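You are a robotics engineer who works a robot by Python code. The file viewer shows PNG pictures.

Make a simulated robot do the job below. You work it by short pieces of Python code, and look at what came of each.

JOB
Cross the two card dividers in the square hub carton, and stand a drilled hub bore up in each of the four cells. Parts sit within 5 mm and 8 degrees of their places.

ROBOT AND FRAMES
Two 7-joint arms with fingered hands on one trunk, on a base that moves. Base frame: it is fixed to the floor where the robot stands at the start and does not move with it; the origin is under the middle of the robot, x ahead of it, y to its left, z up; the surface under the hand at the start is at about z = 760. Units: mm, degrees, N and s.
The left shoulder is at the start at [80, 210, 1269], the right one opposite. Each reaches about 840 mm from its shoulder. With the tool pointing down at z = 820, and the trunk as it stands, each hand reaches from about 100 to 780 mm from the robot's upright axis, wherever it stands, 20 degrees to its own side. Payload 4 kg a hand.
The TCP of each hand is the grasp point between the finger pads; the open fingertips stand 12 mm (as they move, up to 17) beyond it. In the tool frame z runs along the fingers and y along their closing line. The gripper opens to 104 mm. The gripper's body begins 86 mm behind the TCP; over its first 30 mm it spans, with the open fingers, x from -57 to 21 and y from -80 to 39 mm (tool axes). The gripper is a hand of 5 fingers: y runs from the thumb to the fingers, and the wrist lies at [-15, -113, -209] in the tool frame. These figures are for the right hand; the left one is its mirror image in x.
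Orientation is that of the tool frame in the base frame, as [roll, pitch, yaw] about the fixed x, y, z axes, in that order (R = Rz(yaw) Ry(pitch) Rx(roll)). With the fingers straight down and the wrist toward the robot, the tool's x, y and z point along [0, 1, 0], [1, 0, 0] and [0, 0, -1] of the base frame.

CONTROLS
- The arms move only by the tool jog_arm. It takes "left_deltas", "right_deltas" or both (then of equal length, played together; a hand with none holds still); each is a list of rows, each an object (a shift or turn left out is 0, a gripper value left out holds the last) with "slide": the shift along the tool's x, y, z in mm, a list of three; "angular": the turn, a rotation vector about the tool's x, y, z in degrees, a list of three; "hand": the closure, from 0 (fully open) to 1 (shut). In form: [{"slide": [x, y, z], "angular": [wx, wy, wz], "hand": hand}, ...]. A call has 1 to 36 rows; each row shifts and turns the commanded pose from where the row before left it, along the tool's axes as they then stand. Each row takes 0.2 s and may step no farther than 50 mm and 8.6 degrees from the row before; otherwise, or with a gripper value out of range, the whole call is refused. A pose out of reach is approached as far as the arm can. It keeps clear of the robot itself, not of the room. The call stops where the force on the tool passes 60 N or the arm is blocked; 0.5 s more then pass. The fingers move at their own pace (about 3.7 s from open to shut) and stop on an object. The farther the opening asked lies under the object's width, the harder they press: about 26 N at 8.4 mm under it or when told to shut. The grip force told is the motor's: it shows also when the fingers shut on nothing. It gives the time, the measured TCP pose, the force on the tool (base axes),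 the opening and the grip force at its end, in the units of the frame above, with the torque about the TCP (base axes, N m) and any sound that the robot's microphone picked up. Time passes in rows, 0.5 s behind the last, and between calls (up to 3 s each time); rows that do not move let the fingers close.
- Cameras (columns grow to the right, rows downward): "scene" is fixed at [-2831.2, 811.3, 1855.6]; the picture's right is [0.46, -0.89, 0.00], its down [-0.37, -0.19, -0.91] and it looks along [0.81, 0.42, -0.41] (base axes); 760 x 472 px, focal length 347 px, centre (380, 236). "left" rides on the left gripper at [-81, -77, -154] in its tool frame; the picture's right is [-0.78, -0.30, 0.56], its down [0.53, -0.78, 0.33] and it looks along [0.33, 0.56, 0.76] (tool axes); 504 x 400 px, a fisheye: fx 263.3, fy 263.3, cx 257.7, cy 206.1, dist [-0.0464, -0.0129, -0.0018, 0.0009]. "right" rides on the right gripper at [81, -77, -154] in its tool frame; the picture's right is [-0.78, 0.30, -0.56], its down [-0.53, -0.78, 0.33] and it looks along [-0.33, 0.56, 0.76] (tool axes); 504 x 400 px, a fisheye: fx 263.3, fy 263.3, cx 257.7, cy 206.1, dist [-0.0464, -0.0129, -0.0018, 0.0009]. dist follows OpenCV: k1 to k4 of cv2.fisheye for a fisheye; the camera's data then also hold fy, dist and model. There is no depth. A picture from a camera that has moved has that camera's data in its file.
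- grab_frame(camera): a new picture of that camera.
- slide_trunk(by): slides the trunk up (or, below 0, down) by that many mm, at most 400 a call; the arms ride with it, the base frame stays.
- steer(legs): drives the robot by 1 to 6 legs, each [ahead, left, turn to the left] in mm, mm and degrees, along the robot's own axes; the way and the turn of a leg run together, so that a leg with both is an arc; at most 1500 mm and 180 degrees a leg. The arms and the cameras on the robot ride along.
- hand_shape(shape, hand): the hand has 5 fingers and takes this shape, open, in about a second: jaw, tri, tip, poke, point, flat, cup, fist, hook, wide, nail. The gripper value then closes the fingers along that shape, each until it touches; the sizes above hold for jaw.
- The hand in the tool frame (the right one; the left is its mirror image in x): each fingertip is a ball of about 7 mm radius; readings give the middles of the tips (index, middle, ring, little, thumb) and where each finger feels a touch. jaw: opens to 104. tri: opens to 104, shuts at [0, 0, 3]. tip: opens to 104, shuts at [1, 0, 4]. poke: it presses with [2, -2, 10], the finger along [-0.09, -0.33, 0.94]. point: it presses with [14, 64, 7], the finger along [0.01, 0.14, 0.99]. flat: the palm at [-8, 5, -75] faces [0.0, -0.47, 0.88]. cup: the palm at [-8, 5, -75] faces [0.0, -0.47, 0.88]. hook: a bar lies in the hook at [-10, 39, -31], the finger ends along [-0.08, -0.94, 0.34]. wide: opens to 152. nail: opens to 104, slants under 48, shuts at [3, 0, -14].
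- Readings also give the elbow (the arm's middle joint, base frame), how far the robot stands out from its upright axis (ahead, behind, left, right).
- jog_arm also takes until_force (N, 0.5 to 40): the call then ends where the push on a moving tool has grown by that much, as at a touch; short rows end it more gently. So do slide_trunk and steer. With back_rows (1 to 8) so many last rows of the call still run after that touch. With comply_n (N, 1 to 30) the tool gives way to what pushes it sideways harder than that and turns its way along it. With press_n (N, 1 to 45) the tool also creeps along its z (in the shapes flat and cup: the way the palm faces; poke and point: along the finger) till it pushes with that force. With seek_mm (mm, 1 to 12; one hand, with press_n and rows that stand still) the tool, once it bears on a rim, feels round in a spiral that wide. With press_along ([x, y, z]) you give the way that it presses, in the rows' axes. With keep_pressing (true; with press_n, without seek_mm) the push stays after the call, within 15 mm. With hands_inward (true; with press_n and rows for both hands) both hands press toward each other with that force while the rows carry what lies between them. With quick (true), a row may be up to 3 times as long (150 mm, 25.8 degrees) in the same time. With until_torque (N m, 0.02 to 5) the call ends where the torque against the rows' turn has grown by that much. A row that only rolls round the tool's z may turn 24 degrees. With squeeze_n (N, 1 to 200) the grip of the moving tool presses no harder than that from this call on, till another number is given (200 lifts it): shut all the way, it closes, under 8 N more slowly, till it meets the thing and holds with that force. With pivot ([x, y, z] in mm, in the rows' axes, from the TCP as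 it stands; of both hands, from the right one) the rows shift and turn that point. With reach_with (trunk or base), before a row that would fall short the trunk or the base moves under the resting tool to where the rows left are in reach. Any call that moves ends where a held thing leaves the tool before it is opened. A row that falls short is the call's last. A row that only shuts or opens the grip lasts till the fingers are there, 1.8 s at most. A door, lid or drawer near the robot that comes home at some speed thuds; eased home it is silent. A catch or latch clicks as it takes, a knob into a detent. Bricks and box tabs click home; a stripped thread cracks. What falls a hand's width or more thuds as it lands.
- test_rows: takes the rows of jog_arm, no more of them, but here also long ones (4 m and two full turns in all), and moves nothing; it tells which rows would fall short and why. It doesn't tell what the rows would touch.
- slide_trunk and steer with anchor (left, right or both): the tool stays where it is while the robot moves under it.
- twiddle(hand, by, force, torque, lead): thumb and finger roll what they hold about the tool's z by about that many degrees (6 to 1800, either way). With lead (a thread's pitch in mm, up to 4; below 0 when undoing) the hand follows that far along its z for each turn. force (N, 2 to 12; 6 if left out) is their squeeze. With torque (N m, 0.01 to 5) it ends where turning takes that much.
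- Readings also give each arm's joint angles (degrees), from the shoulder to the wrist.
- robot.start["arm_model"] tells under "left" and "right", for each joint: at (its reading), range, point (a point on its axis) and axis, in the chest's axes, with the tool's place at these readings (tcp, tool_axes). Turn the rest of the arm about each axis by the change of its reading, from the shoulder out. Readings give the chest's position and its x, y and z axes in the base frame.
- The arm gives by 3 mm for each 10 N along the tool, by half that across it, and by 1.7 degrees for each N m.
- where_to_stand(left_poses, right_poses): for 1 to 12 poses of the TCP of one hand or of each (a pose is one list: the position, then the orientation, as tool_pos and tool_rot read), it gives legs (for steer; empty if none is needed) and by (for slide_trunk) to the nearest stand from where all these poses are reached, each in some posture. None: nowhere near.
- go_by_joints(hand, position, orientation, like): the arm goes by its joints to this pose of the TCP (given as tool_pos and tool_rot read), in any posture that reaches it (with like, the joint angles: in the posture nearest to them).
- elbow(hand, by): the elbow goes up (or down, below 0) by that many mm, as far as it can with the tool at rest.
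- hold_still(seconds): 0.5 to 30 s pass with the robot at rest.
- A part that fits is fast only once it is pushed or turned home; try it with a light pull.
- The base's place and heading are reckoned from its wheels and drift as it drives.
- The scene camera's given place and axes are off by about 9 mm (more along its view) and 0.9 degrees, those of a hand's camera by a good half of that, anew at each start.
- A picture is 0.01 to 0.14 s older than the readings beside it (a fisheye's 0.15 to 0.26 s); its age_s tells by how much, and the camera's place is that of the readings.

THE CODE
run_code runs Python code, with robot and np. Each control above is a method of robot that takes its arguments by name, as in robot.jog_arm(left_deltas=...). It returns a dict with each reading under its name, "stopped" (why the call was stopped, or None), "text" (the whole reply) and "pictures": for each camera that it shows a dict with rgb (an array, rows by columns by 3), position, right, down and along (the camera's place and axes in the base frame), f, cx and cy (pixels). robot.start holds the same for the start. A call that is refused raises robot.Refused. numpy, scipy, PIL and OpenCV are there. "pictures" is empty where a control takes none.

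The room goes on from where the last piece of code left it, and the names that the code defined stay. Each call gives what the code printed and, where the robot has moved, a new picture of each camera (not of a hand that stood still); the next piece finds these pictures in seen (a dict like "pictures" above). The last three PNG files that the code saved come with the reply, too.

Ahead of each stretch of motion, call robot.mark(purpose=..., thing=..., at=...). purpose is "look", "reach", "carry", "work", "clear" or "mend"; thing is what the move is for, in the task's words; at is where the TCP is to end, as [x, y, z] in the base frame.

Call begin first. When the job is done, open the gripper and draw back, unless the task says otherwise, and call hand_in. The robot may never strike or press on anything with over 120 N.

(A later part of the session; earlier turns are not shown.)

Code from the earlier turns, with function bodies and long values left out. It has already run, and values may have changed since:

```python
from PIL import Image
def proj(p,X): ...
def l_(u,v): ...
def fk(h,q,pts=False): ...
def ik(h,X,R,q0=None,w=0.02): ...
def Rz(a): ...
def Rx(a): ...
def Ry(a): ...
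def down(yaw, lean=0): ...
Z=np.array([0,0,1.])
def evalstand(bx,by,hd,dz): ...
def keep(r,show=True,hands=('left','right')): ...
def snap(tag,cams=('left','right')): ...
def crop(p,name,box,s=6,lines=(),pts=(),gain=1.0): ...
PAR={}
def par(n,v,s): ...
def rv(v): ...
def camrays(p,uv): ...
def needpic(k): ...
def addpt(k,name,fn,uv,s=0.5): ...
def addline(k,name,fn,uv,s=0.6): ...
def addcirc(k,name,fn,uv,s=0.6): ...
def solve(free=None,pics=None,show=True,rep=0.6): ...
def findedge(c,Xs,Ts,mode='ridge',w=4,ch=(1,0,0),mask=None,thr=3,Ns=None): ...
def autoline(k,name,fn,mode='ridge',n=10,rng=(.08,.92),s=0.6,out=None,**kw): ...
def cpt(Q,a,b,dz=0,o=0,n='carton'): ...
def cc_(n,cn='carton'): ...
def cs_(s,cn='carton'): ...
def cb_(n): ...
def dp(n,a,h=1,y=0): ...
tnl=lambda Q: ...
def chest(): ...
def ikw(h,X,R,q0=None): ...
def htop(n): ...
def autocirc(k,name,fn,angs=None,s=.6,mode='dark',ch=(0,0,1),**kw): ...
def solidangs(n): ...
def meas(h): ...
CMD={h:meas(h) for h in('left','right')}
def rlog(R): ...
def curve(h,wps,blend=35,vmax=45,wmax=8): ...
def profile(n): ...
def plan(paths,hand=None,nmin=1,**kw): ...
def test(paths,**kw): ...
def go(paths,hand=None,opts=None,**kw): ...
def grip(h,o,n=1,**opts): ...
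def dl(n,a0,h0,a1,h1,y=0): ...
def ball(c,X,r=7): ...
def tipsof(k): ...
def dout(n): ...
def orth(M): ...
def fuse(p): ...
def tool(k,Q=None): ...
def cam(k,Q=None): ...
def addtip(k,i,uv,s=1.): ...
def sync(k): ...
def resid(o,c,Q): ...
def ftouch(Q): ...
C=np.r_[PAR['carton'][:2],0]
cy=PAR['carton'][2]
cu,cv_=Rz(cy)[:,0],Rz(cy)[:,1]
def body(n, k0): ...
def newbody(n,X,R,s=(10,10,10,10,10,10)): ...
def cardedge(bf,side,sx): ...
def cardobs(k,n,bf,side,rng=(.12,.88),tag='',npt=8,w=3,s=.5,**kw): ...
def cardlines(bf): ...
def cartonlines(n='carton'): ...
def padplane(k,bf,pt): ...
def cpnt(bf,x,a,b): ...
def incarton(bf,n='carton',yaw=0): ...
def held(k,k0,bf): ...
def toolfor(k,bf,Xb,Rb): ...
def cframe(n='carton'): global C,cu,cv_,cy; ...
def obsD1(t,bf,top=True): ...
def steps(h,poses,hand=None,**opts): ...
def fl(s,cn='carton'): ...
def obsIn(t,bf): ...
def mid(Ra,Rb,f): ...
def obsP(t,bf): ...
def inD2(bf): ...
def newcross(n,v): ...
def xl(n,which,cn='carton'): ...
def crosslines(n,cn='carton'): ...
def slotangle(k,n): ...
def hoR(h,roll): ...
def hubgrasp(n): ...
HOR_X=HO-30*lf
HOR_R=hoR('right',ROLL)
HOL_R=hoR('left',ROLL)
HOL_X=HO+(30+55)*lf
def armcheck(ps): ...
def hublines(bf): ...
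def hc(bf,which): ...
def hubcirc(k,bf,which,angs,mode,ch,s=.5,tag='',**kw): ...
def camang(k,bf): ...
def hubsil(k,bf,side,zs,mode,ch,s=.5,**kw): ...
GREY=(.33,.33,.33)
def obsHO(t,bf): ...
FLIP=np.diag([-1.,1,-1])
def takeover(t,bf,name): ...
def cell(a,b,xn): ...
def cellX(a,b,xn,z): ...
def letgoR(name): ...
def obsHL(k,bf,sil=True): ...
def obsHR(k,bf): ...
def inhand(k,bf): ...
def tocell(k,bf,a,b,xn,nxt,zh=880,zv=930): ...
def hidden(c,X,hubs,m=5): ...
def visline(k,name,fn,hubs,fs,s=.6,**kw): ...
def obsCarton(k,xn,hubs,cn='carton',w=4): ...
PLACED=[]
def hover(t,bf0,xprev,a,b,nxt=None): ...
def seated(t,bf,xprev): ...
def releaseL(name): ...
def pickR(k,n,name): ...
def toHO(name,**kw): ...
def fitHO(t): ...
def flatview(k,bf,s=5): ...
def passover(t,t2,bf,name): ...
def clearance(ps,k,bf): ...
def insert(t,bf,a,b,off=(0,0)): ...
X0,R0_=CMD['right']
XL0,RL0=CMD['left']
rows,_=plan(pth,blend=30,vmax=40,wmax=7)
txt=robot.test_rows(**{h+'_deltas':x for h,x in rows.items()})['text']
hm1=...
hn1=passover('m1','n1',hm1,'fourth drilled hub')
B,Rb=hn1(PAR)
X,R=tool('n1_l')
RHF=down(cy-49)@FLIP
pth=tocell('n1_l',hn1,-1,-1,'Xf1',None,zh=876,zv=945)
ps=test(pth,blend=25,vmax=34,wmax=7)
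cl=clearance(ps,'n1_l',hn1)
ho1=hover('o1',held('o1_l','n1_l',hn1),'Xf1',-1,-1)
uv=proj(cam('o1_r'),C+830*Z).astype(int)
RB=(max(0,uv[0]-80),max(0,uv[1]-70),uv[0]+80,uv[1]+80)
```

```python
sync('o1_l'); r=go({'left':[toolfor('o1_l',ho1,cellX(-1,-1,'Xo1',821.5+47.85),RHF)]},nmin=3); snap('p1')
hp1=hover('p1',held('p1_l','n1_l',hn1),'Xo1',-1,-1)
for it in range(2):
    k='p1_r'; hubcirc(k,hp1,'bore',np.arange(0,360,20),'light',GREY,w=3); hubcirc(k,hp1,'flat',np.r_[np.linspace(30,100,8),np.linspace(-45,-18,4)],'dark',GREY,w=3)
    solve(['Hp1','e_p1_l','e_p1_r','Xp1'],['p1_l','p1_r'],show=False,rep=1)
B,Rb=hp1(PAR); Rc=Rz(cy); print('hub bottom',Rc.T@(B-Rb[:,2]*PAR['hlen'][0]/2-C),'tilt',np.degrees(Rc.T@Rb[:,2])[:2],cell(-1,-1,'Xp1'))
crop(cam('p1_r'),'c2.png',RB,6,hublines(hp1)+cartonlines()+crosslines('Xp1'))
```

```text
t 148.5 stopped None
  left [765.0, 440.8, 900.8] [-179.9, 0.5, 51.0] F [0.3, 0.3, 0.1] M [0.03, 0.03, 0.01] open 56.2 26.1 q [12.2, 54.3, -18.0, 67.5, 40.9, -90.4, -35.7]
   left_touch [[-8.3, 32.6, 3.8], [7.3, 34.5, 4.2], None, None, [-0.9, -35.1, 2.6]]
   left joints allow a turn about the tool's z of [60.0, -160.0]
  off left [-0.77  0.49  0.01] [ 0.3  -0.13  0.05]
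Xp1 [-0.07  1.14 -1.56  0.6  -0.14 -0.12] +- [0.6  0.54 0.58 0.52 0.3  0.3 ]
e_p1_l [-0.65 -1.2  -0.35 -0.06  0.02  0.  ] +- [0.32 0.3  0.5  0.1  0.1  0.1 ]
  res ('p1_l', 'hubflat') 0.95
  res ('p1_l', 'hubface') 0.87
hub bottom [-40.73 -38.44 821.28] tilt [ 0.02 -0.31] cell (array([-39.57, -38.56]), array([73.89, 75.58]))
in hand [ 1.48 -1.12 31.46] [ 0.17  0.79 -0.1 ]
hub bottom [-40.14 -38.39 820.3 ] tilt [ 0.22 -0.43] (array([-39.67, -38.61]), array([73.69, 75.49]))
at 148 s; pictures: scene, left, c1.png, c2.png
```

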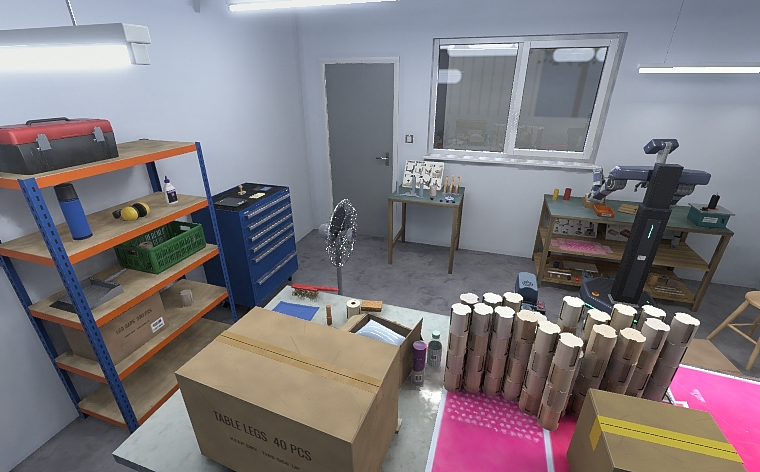

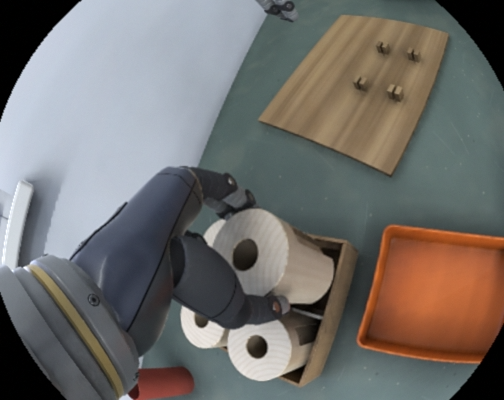

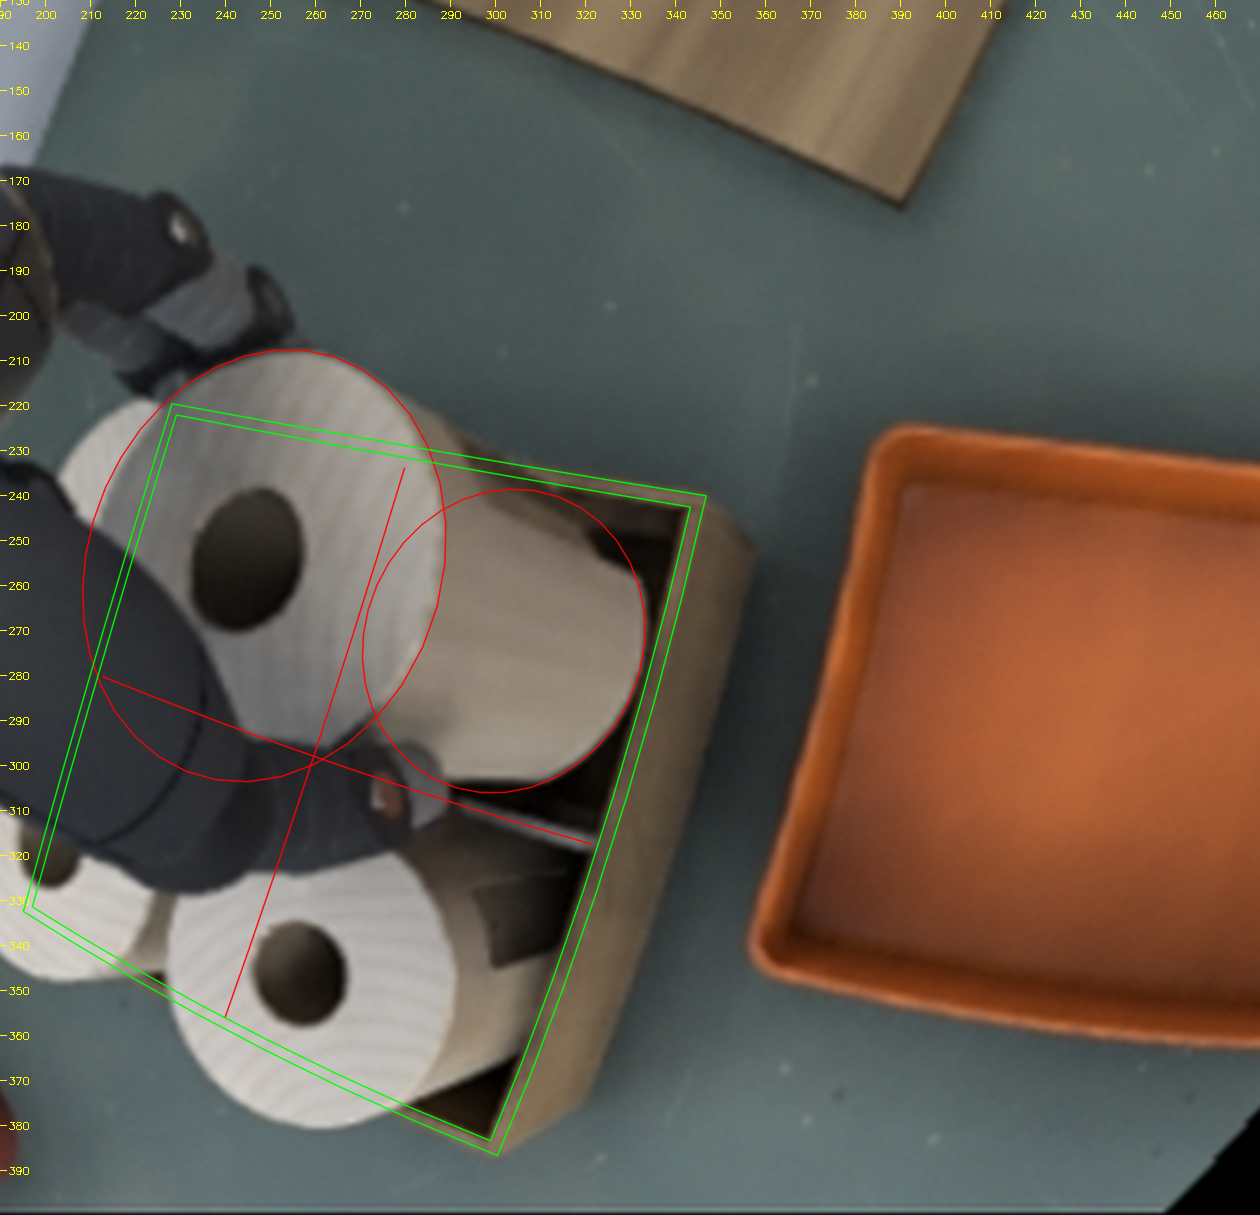

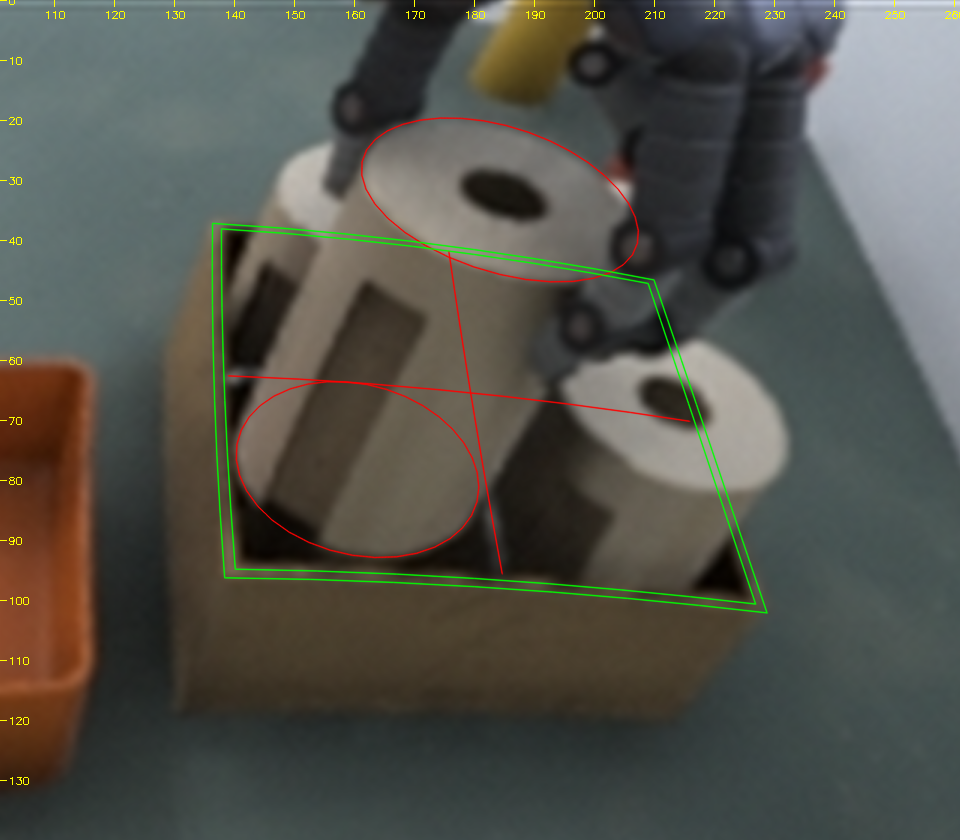

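```python
sync('p1_l'); L=PAR['hlen'][0]/2
zs=[819,817.5,816,814.5,812,807,802,797,792,787,782,777,772,768,765,763,761.5,760,758.5,757,755.5,754]
r=steps('left',[toolfor('p1_l',hp1,cellX(-1,-1,'Xp1',z+L)-.1*cu,RHF) for z in zs],until_force=3.5); snap('q1')
hq1=held('q1_l','p1_l',hp1); seated('q1',hq1,'Xp1')
crop(cam('q1_r'),'c2.png',RB,6)
```

```text
t 153.0 stopped stopped in row 20 (left hand): the force on the tool changed by as much as was asked; the commanded pose now lies on the row's line, as far along as the tool got
  left [766.5, 440.0, 842.3] [179.6, 0.8, 50.9] F [0.4, 0.3, 0.3] M [-0.01, -0.04, -0.02] open 56.2 25.8 q [12.3, 48.5, -18.3, 65.0, 40.1, -83.4, -40.1]
   left_touch [[-7.7, 33.4, 4.5], [8.0, 34.0, 4.1], None, None, [-0.1, -34.4, 2.6]]
   left joints allow a turn about the tool's z of [60.0, -150.0]
   stopped in row 20 (left hand) the force on the tool changed by as much as was asked; the commanded pose now lies on the row's line, as far along as the tool got
  off [ 1.41 -0.14  8.48] [-0.08 -0.01 -0.04]
Xq1 [-0.18  1.08 -1.68  0.65 -0.15 -0.12] +- [0.7 0.7 0.7 0.7 0.3 0.3]
hub bottom [-39.3  -39.15 763.25] tilt [0.   0.07]
at 153 s; pictures: scene, left, c2.png
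```

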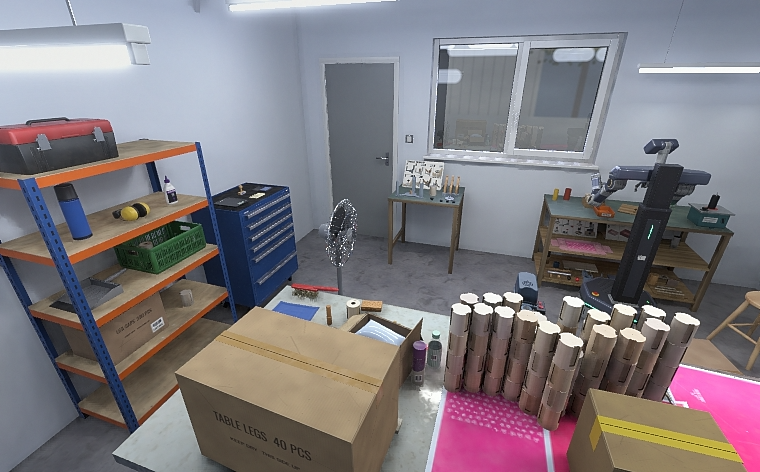

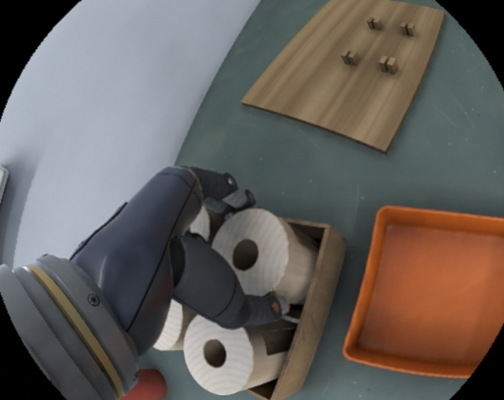

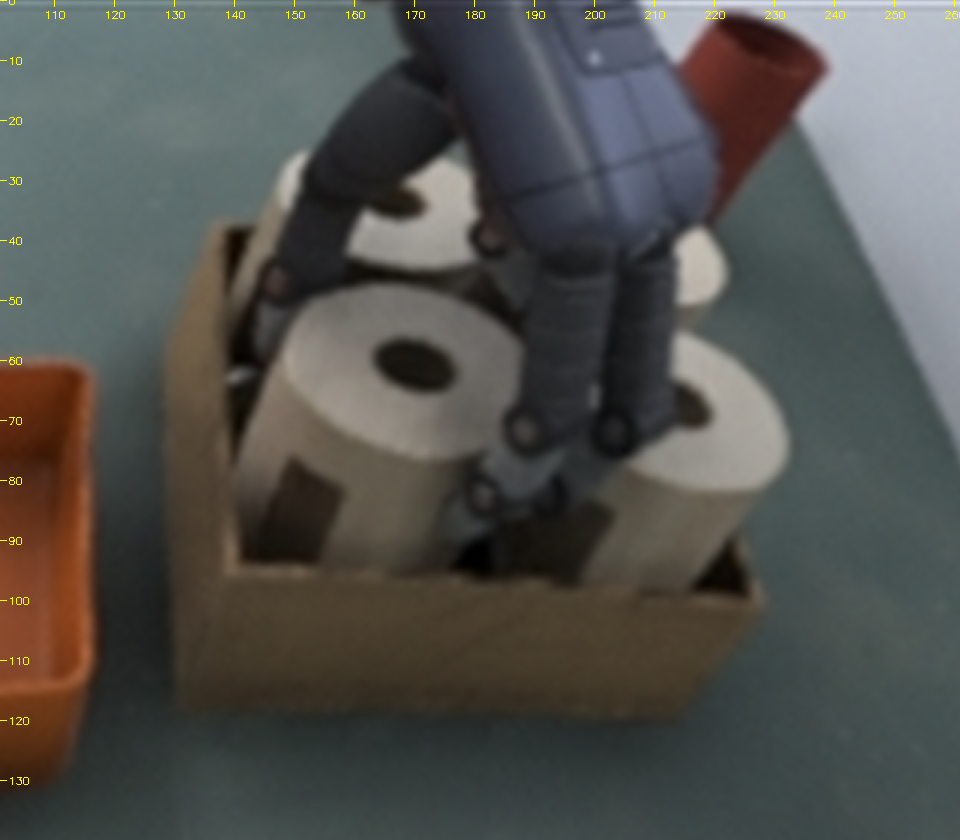

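```python
X,R=CMD['left']; END=X+np.array([-40,150,165.])
robot.mark(purpose='clear',thing='fourth drilled hub',at=END.tolist())
offs=[(0,0,0)]*4+[(0,0,3),(0,0,15),(0,0,38),(0,3,70),(-5,20,102),(-13,50,127),(-23,85,145),(-32,120,157),(-38,142,163),(-40,150,165)]
r=steps('left',[(X+np.array(o),R) for o in offs],hand={0:82,8:104}); snap('r1')
CELLS={'FL':(1,1),'FR':(1,-1),'NL':(-1,1),'NR':(-1,-1)}
par('carton2',PAR['carton'],[3,3,2]); par('Xr1',PAR['Xq1'],[2,2,2,2,1,1])
for n,(a,b) in CELLS.items(): par('P'+n,cellX(a,b,'Xq1',858.5),[4,4,4])
for it in range(3):
    hubs=[(PAR['P'+n]-48*Z,Z) for n in CELLS]
    for k in('r1_l','r1_r'):
        obsCarton(k,'Xr1',hubs,'carton2',w=3)
        for n in CELLS: autocirc(k,'bore'+n,(lambda Q,n=n:(Q['P'+n],Z,11.2)),np.arange(0,360,20),mode='light',ch=GREY,w=3)
    solve(['carton2','Xr1','e_r1_l','e_r1_r']+['P'+n for n in CELLS],['r1_l','r1_r'],show=it==2,rep=1)
c=PAR['carton2']
for n in CELLS: print(n,Rz(c[2]).T@(PAR['P'+n]-[c[0],c[1],0]))
uv=proj(cam('r1_l'),C+830*Z).astype(int)
crop(cam('r1_l'),'c1.png',(uv[0]-90,max(0,uv[1]-85),uv[0]+90,uv[1]+85),6); crop(cam('r1_r'),'c2.png',RB,6)
```

```text
t 157.8 stopped None
  left [724.8, 592.3, 1006.4] [179.5, 0.8, 51.1] F [-0.8, 0.1, 0.7] M [-0.03, -0.01, 0.01] open 98.2 0.1 q [26.1, 69.8, -10.5, 59.4, 47.6, -106.7, -46.8]
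   left joints allow a turn about the tool's z of [50.0, -170.0]
  off [-1.7  2.3 -0.9] [-0.06 -0.08  0.2 ]
carton2 [799.43 487.26  10.07] +- [0.58 0.59 0.22]
Xr1 [-0.47  1.22 -1.88  0.78 -0.19 -0.14] +- [1.1  0.81 1.15 0.74 0.98 0.99]
PFL [829.89 533.66 858.03] +- [0.69 0.62 0.59]
PFR [842.95 455.01 858.  ] +- [0.66 0.63 0.51]
PNL [754.38 520.46 858.36] +- [0.59 0.59 0.57]
PNR [767.92 442.5  857.97] +- [0.57 0.61 0.49]
FL [ 38.11  40.36 858.03]
FR [ 37.22 -39.36 858.  ]
NL [-38.55  40.57 858.36]
NR [-38.85 -38.56 857.97]
at 158 s; pictures: scene, left, c1.png, c2.png
```

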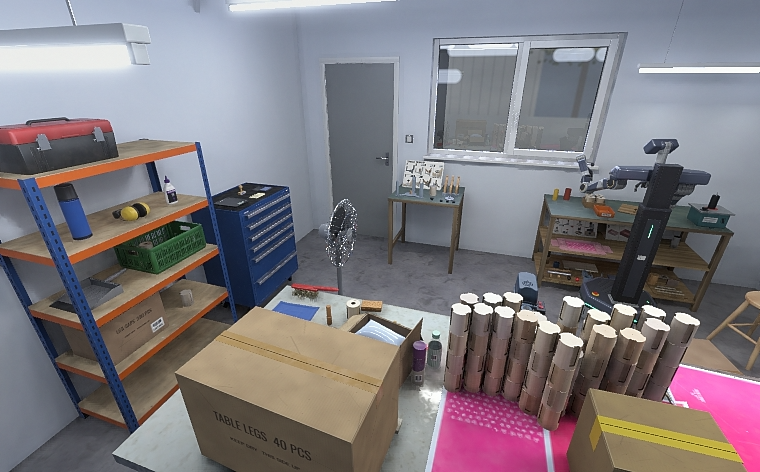

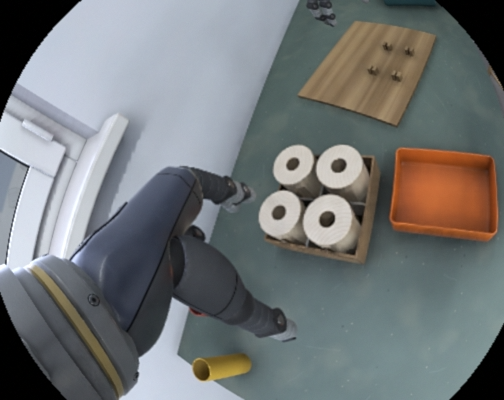

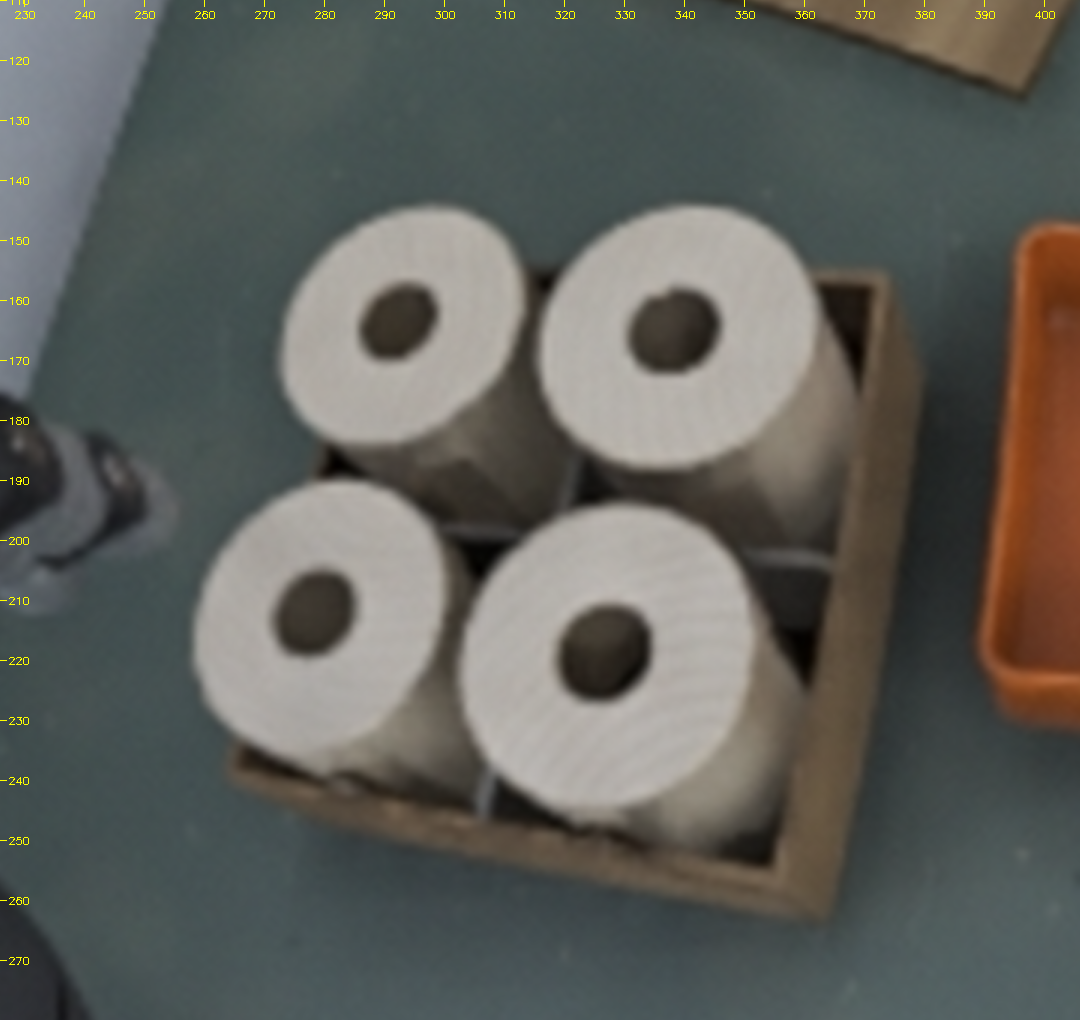

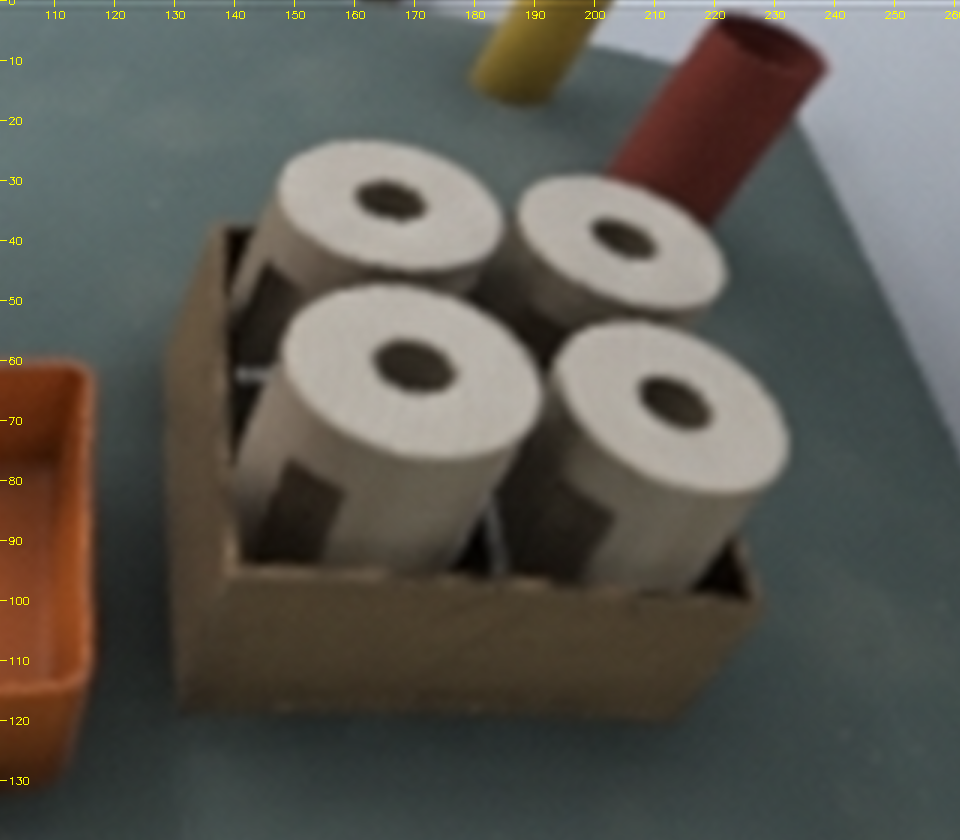

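Request:
hand_in()

```text
Handed in.
```

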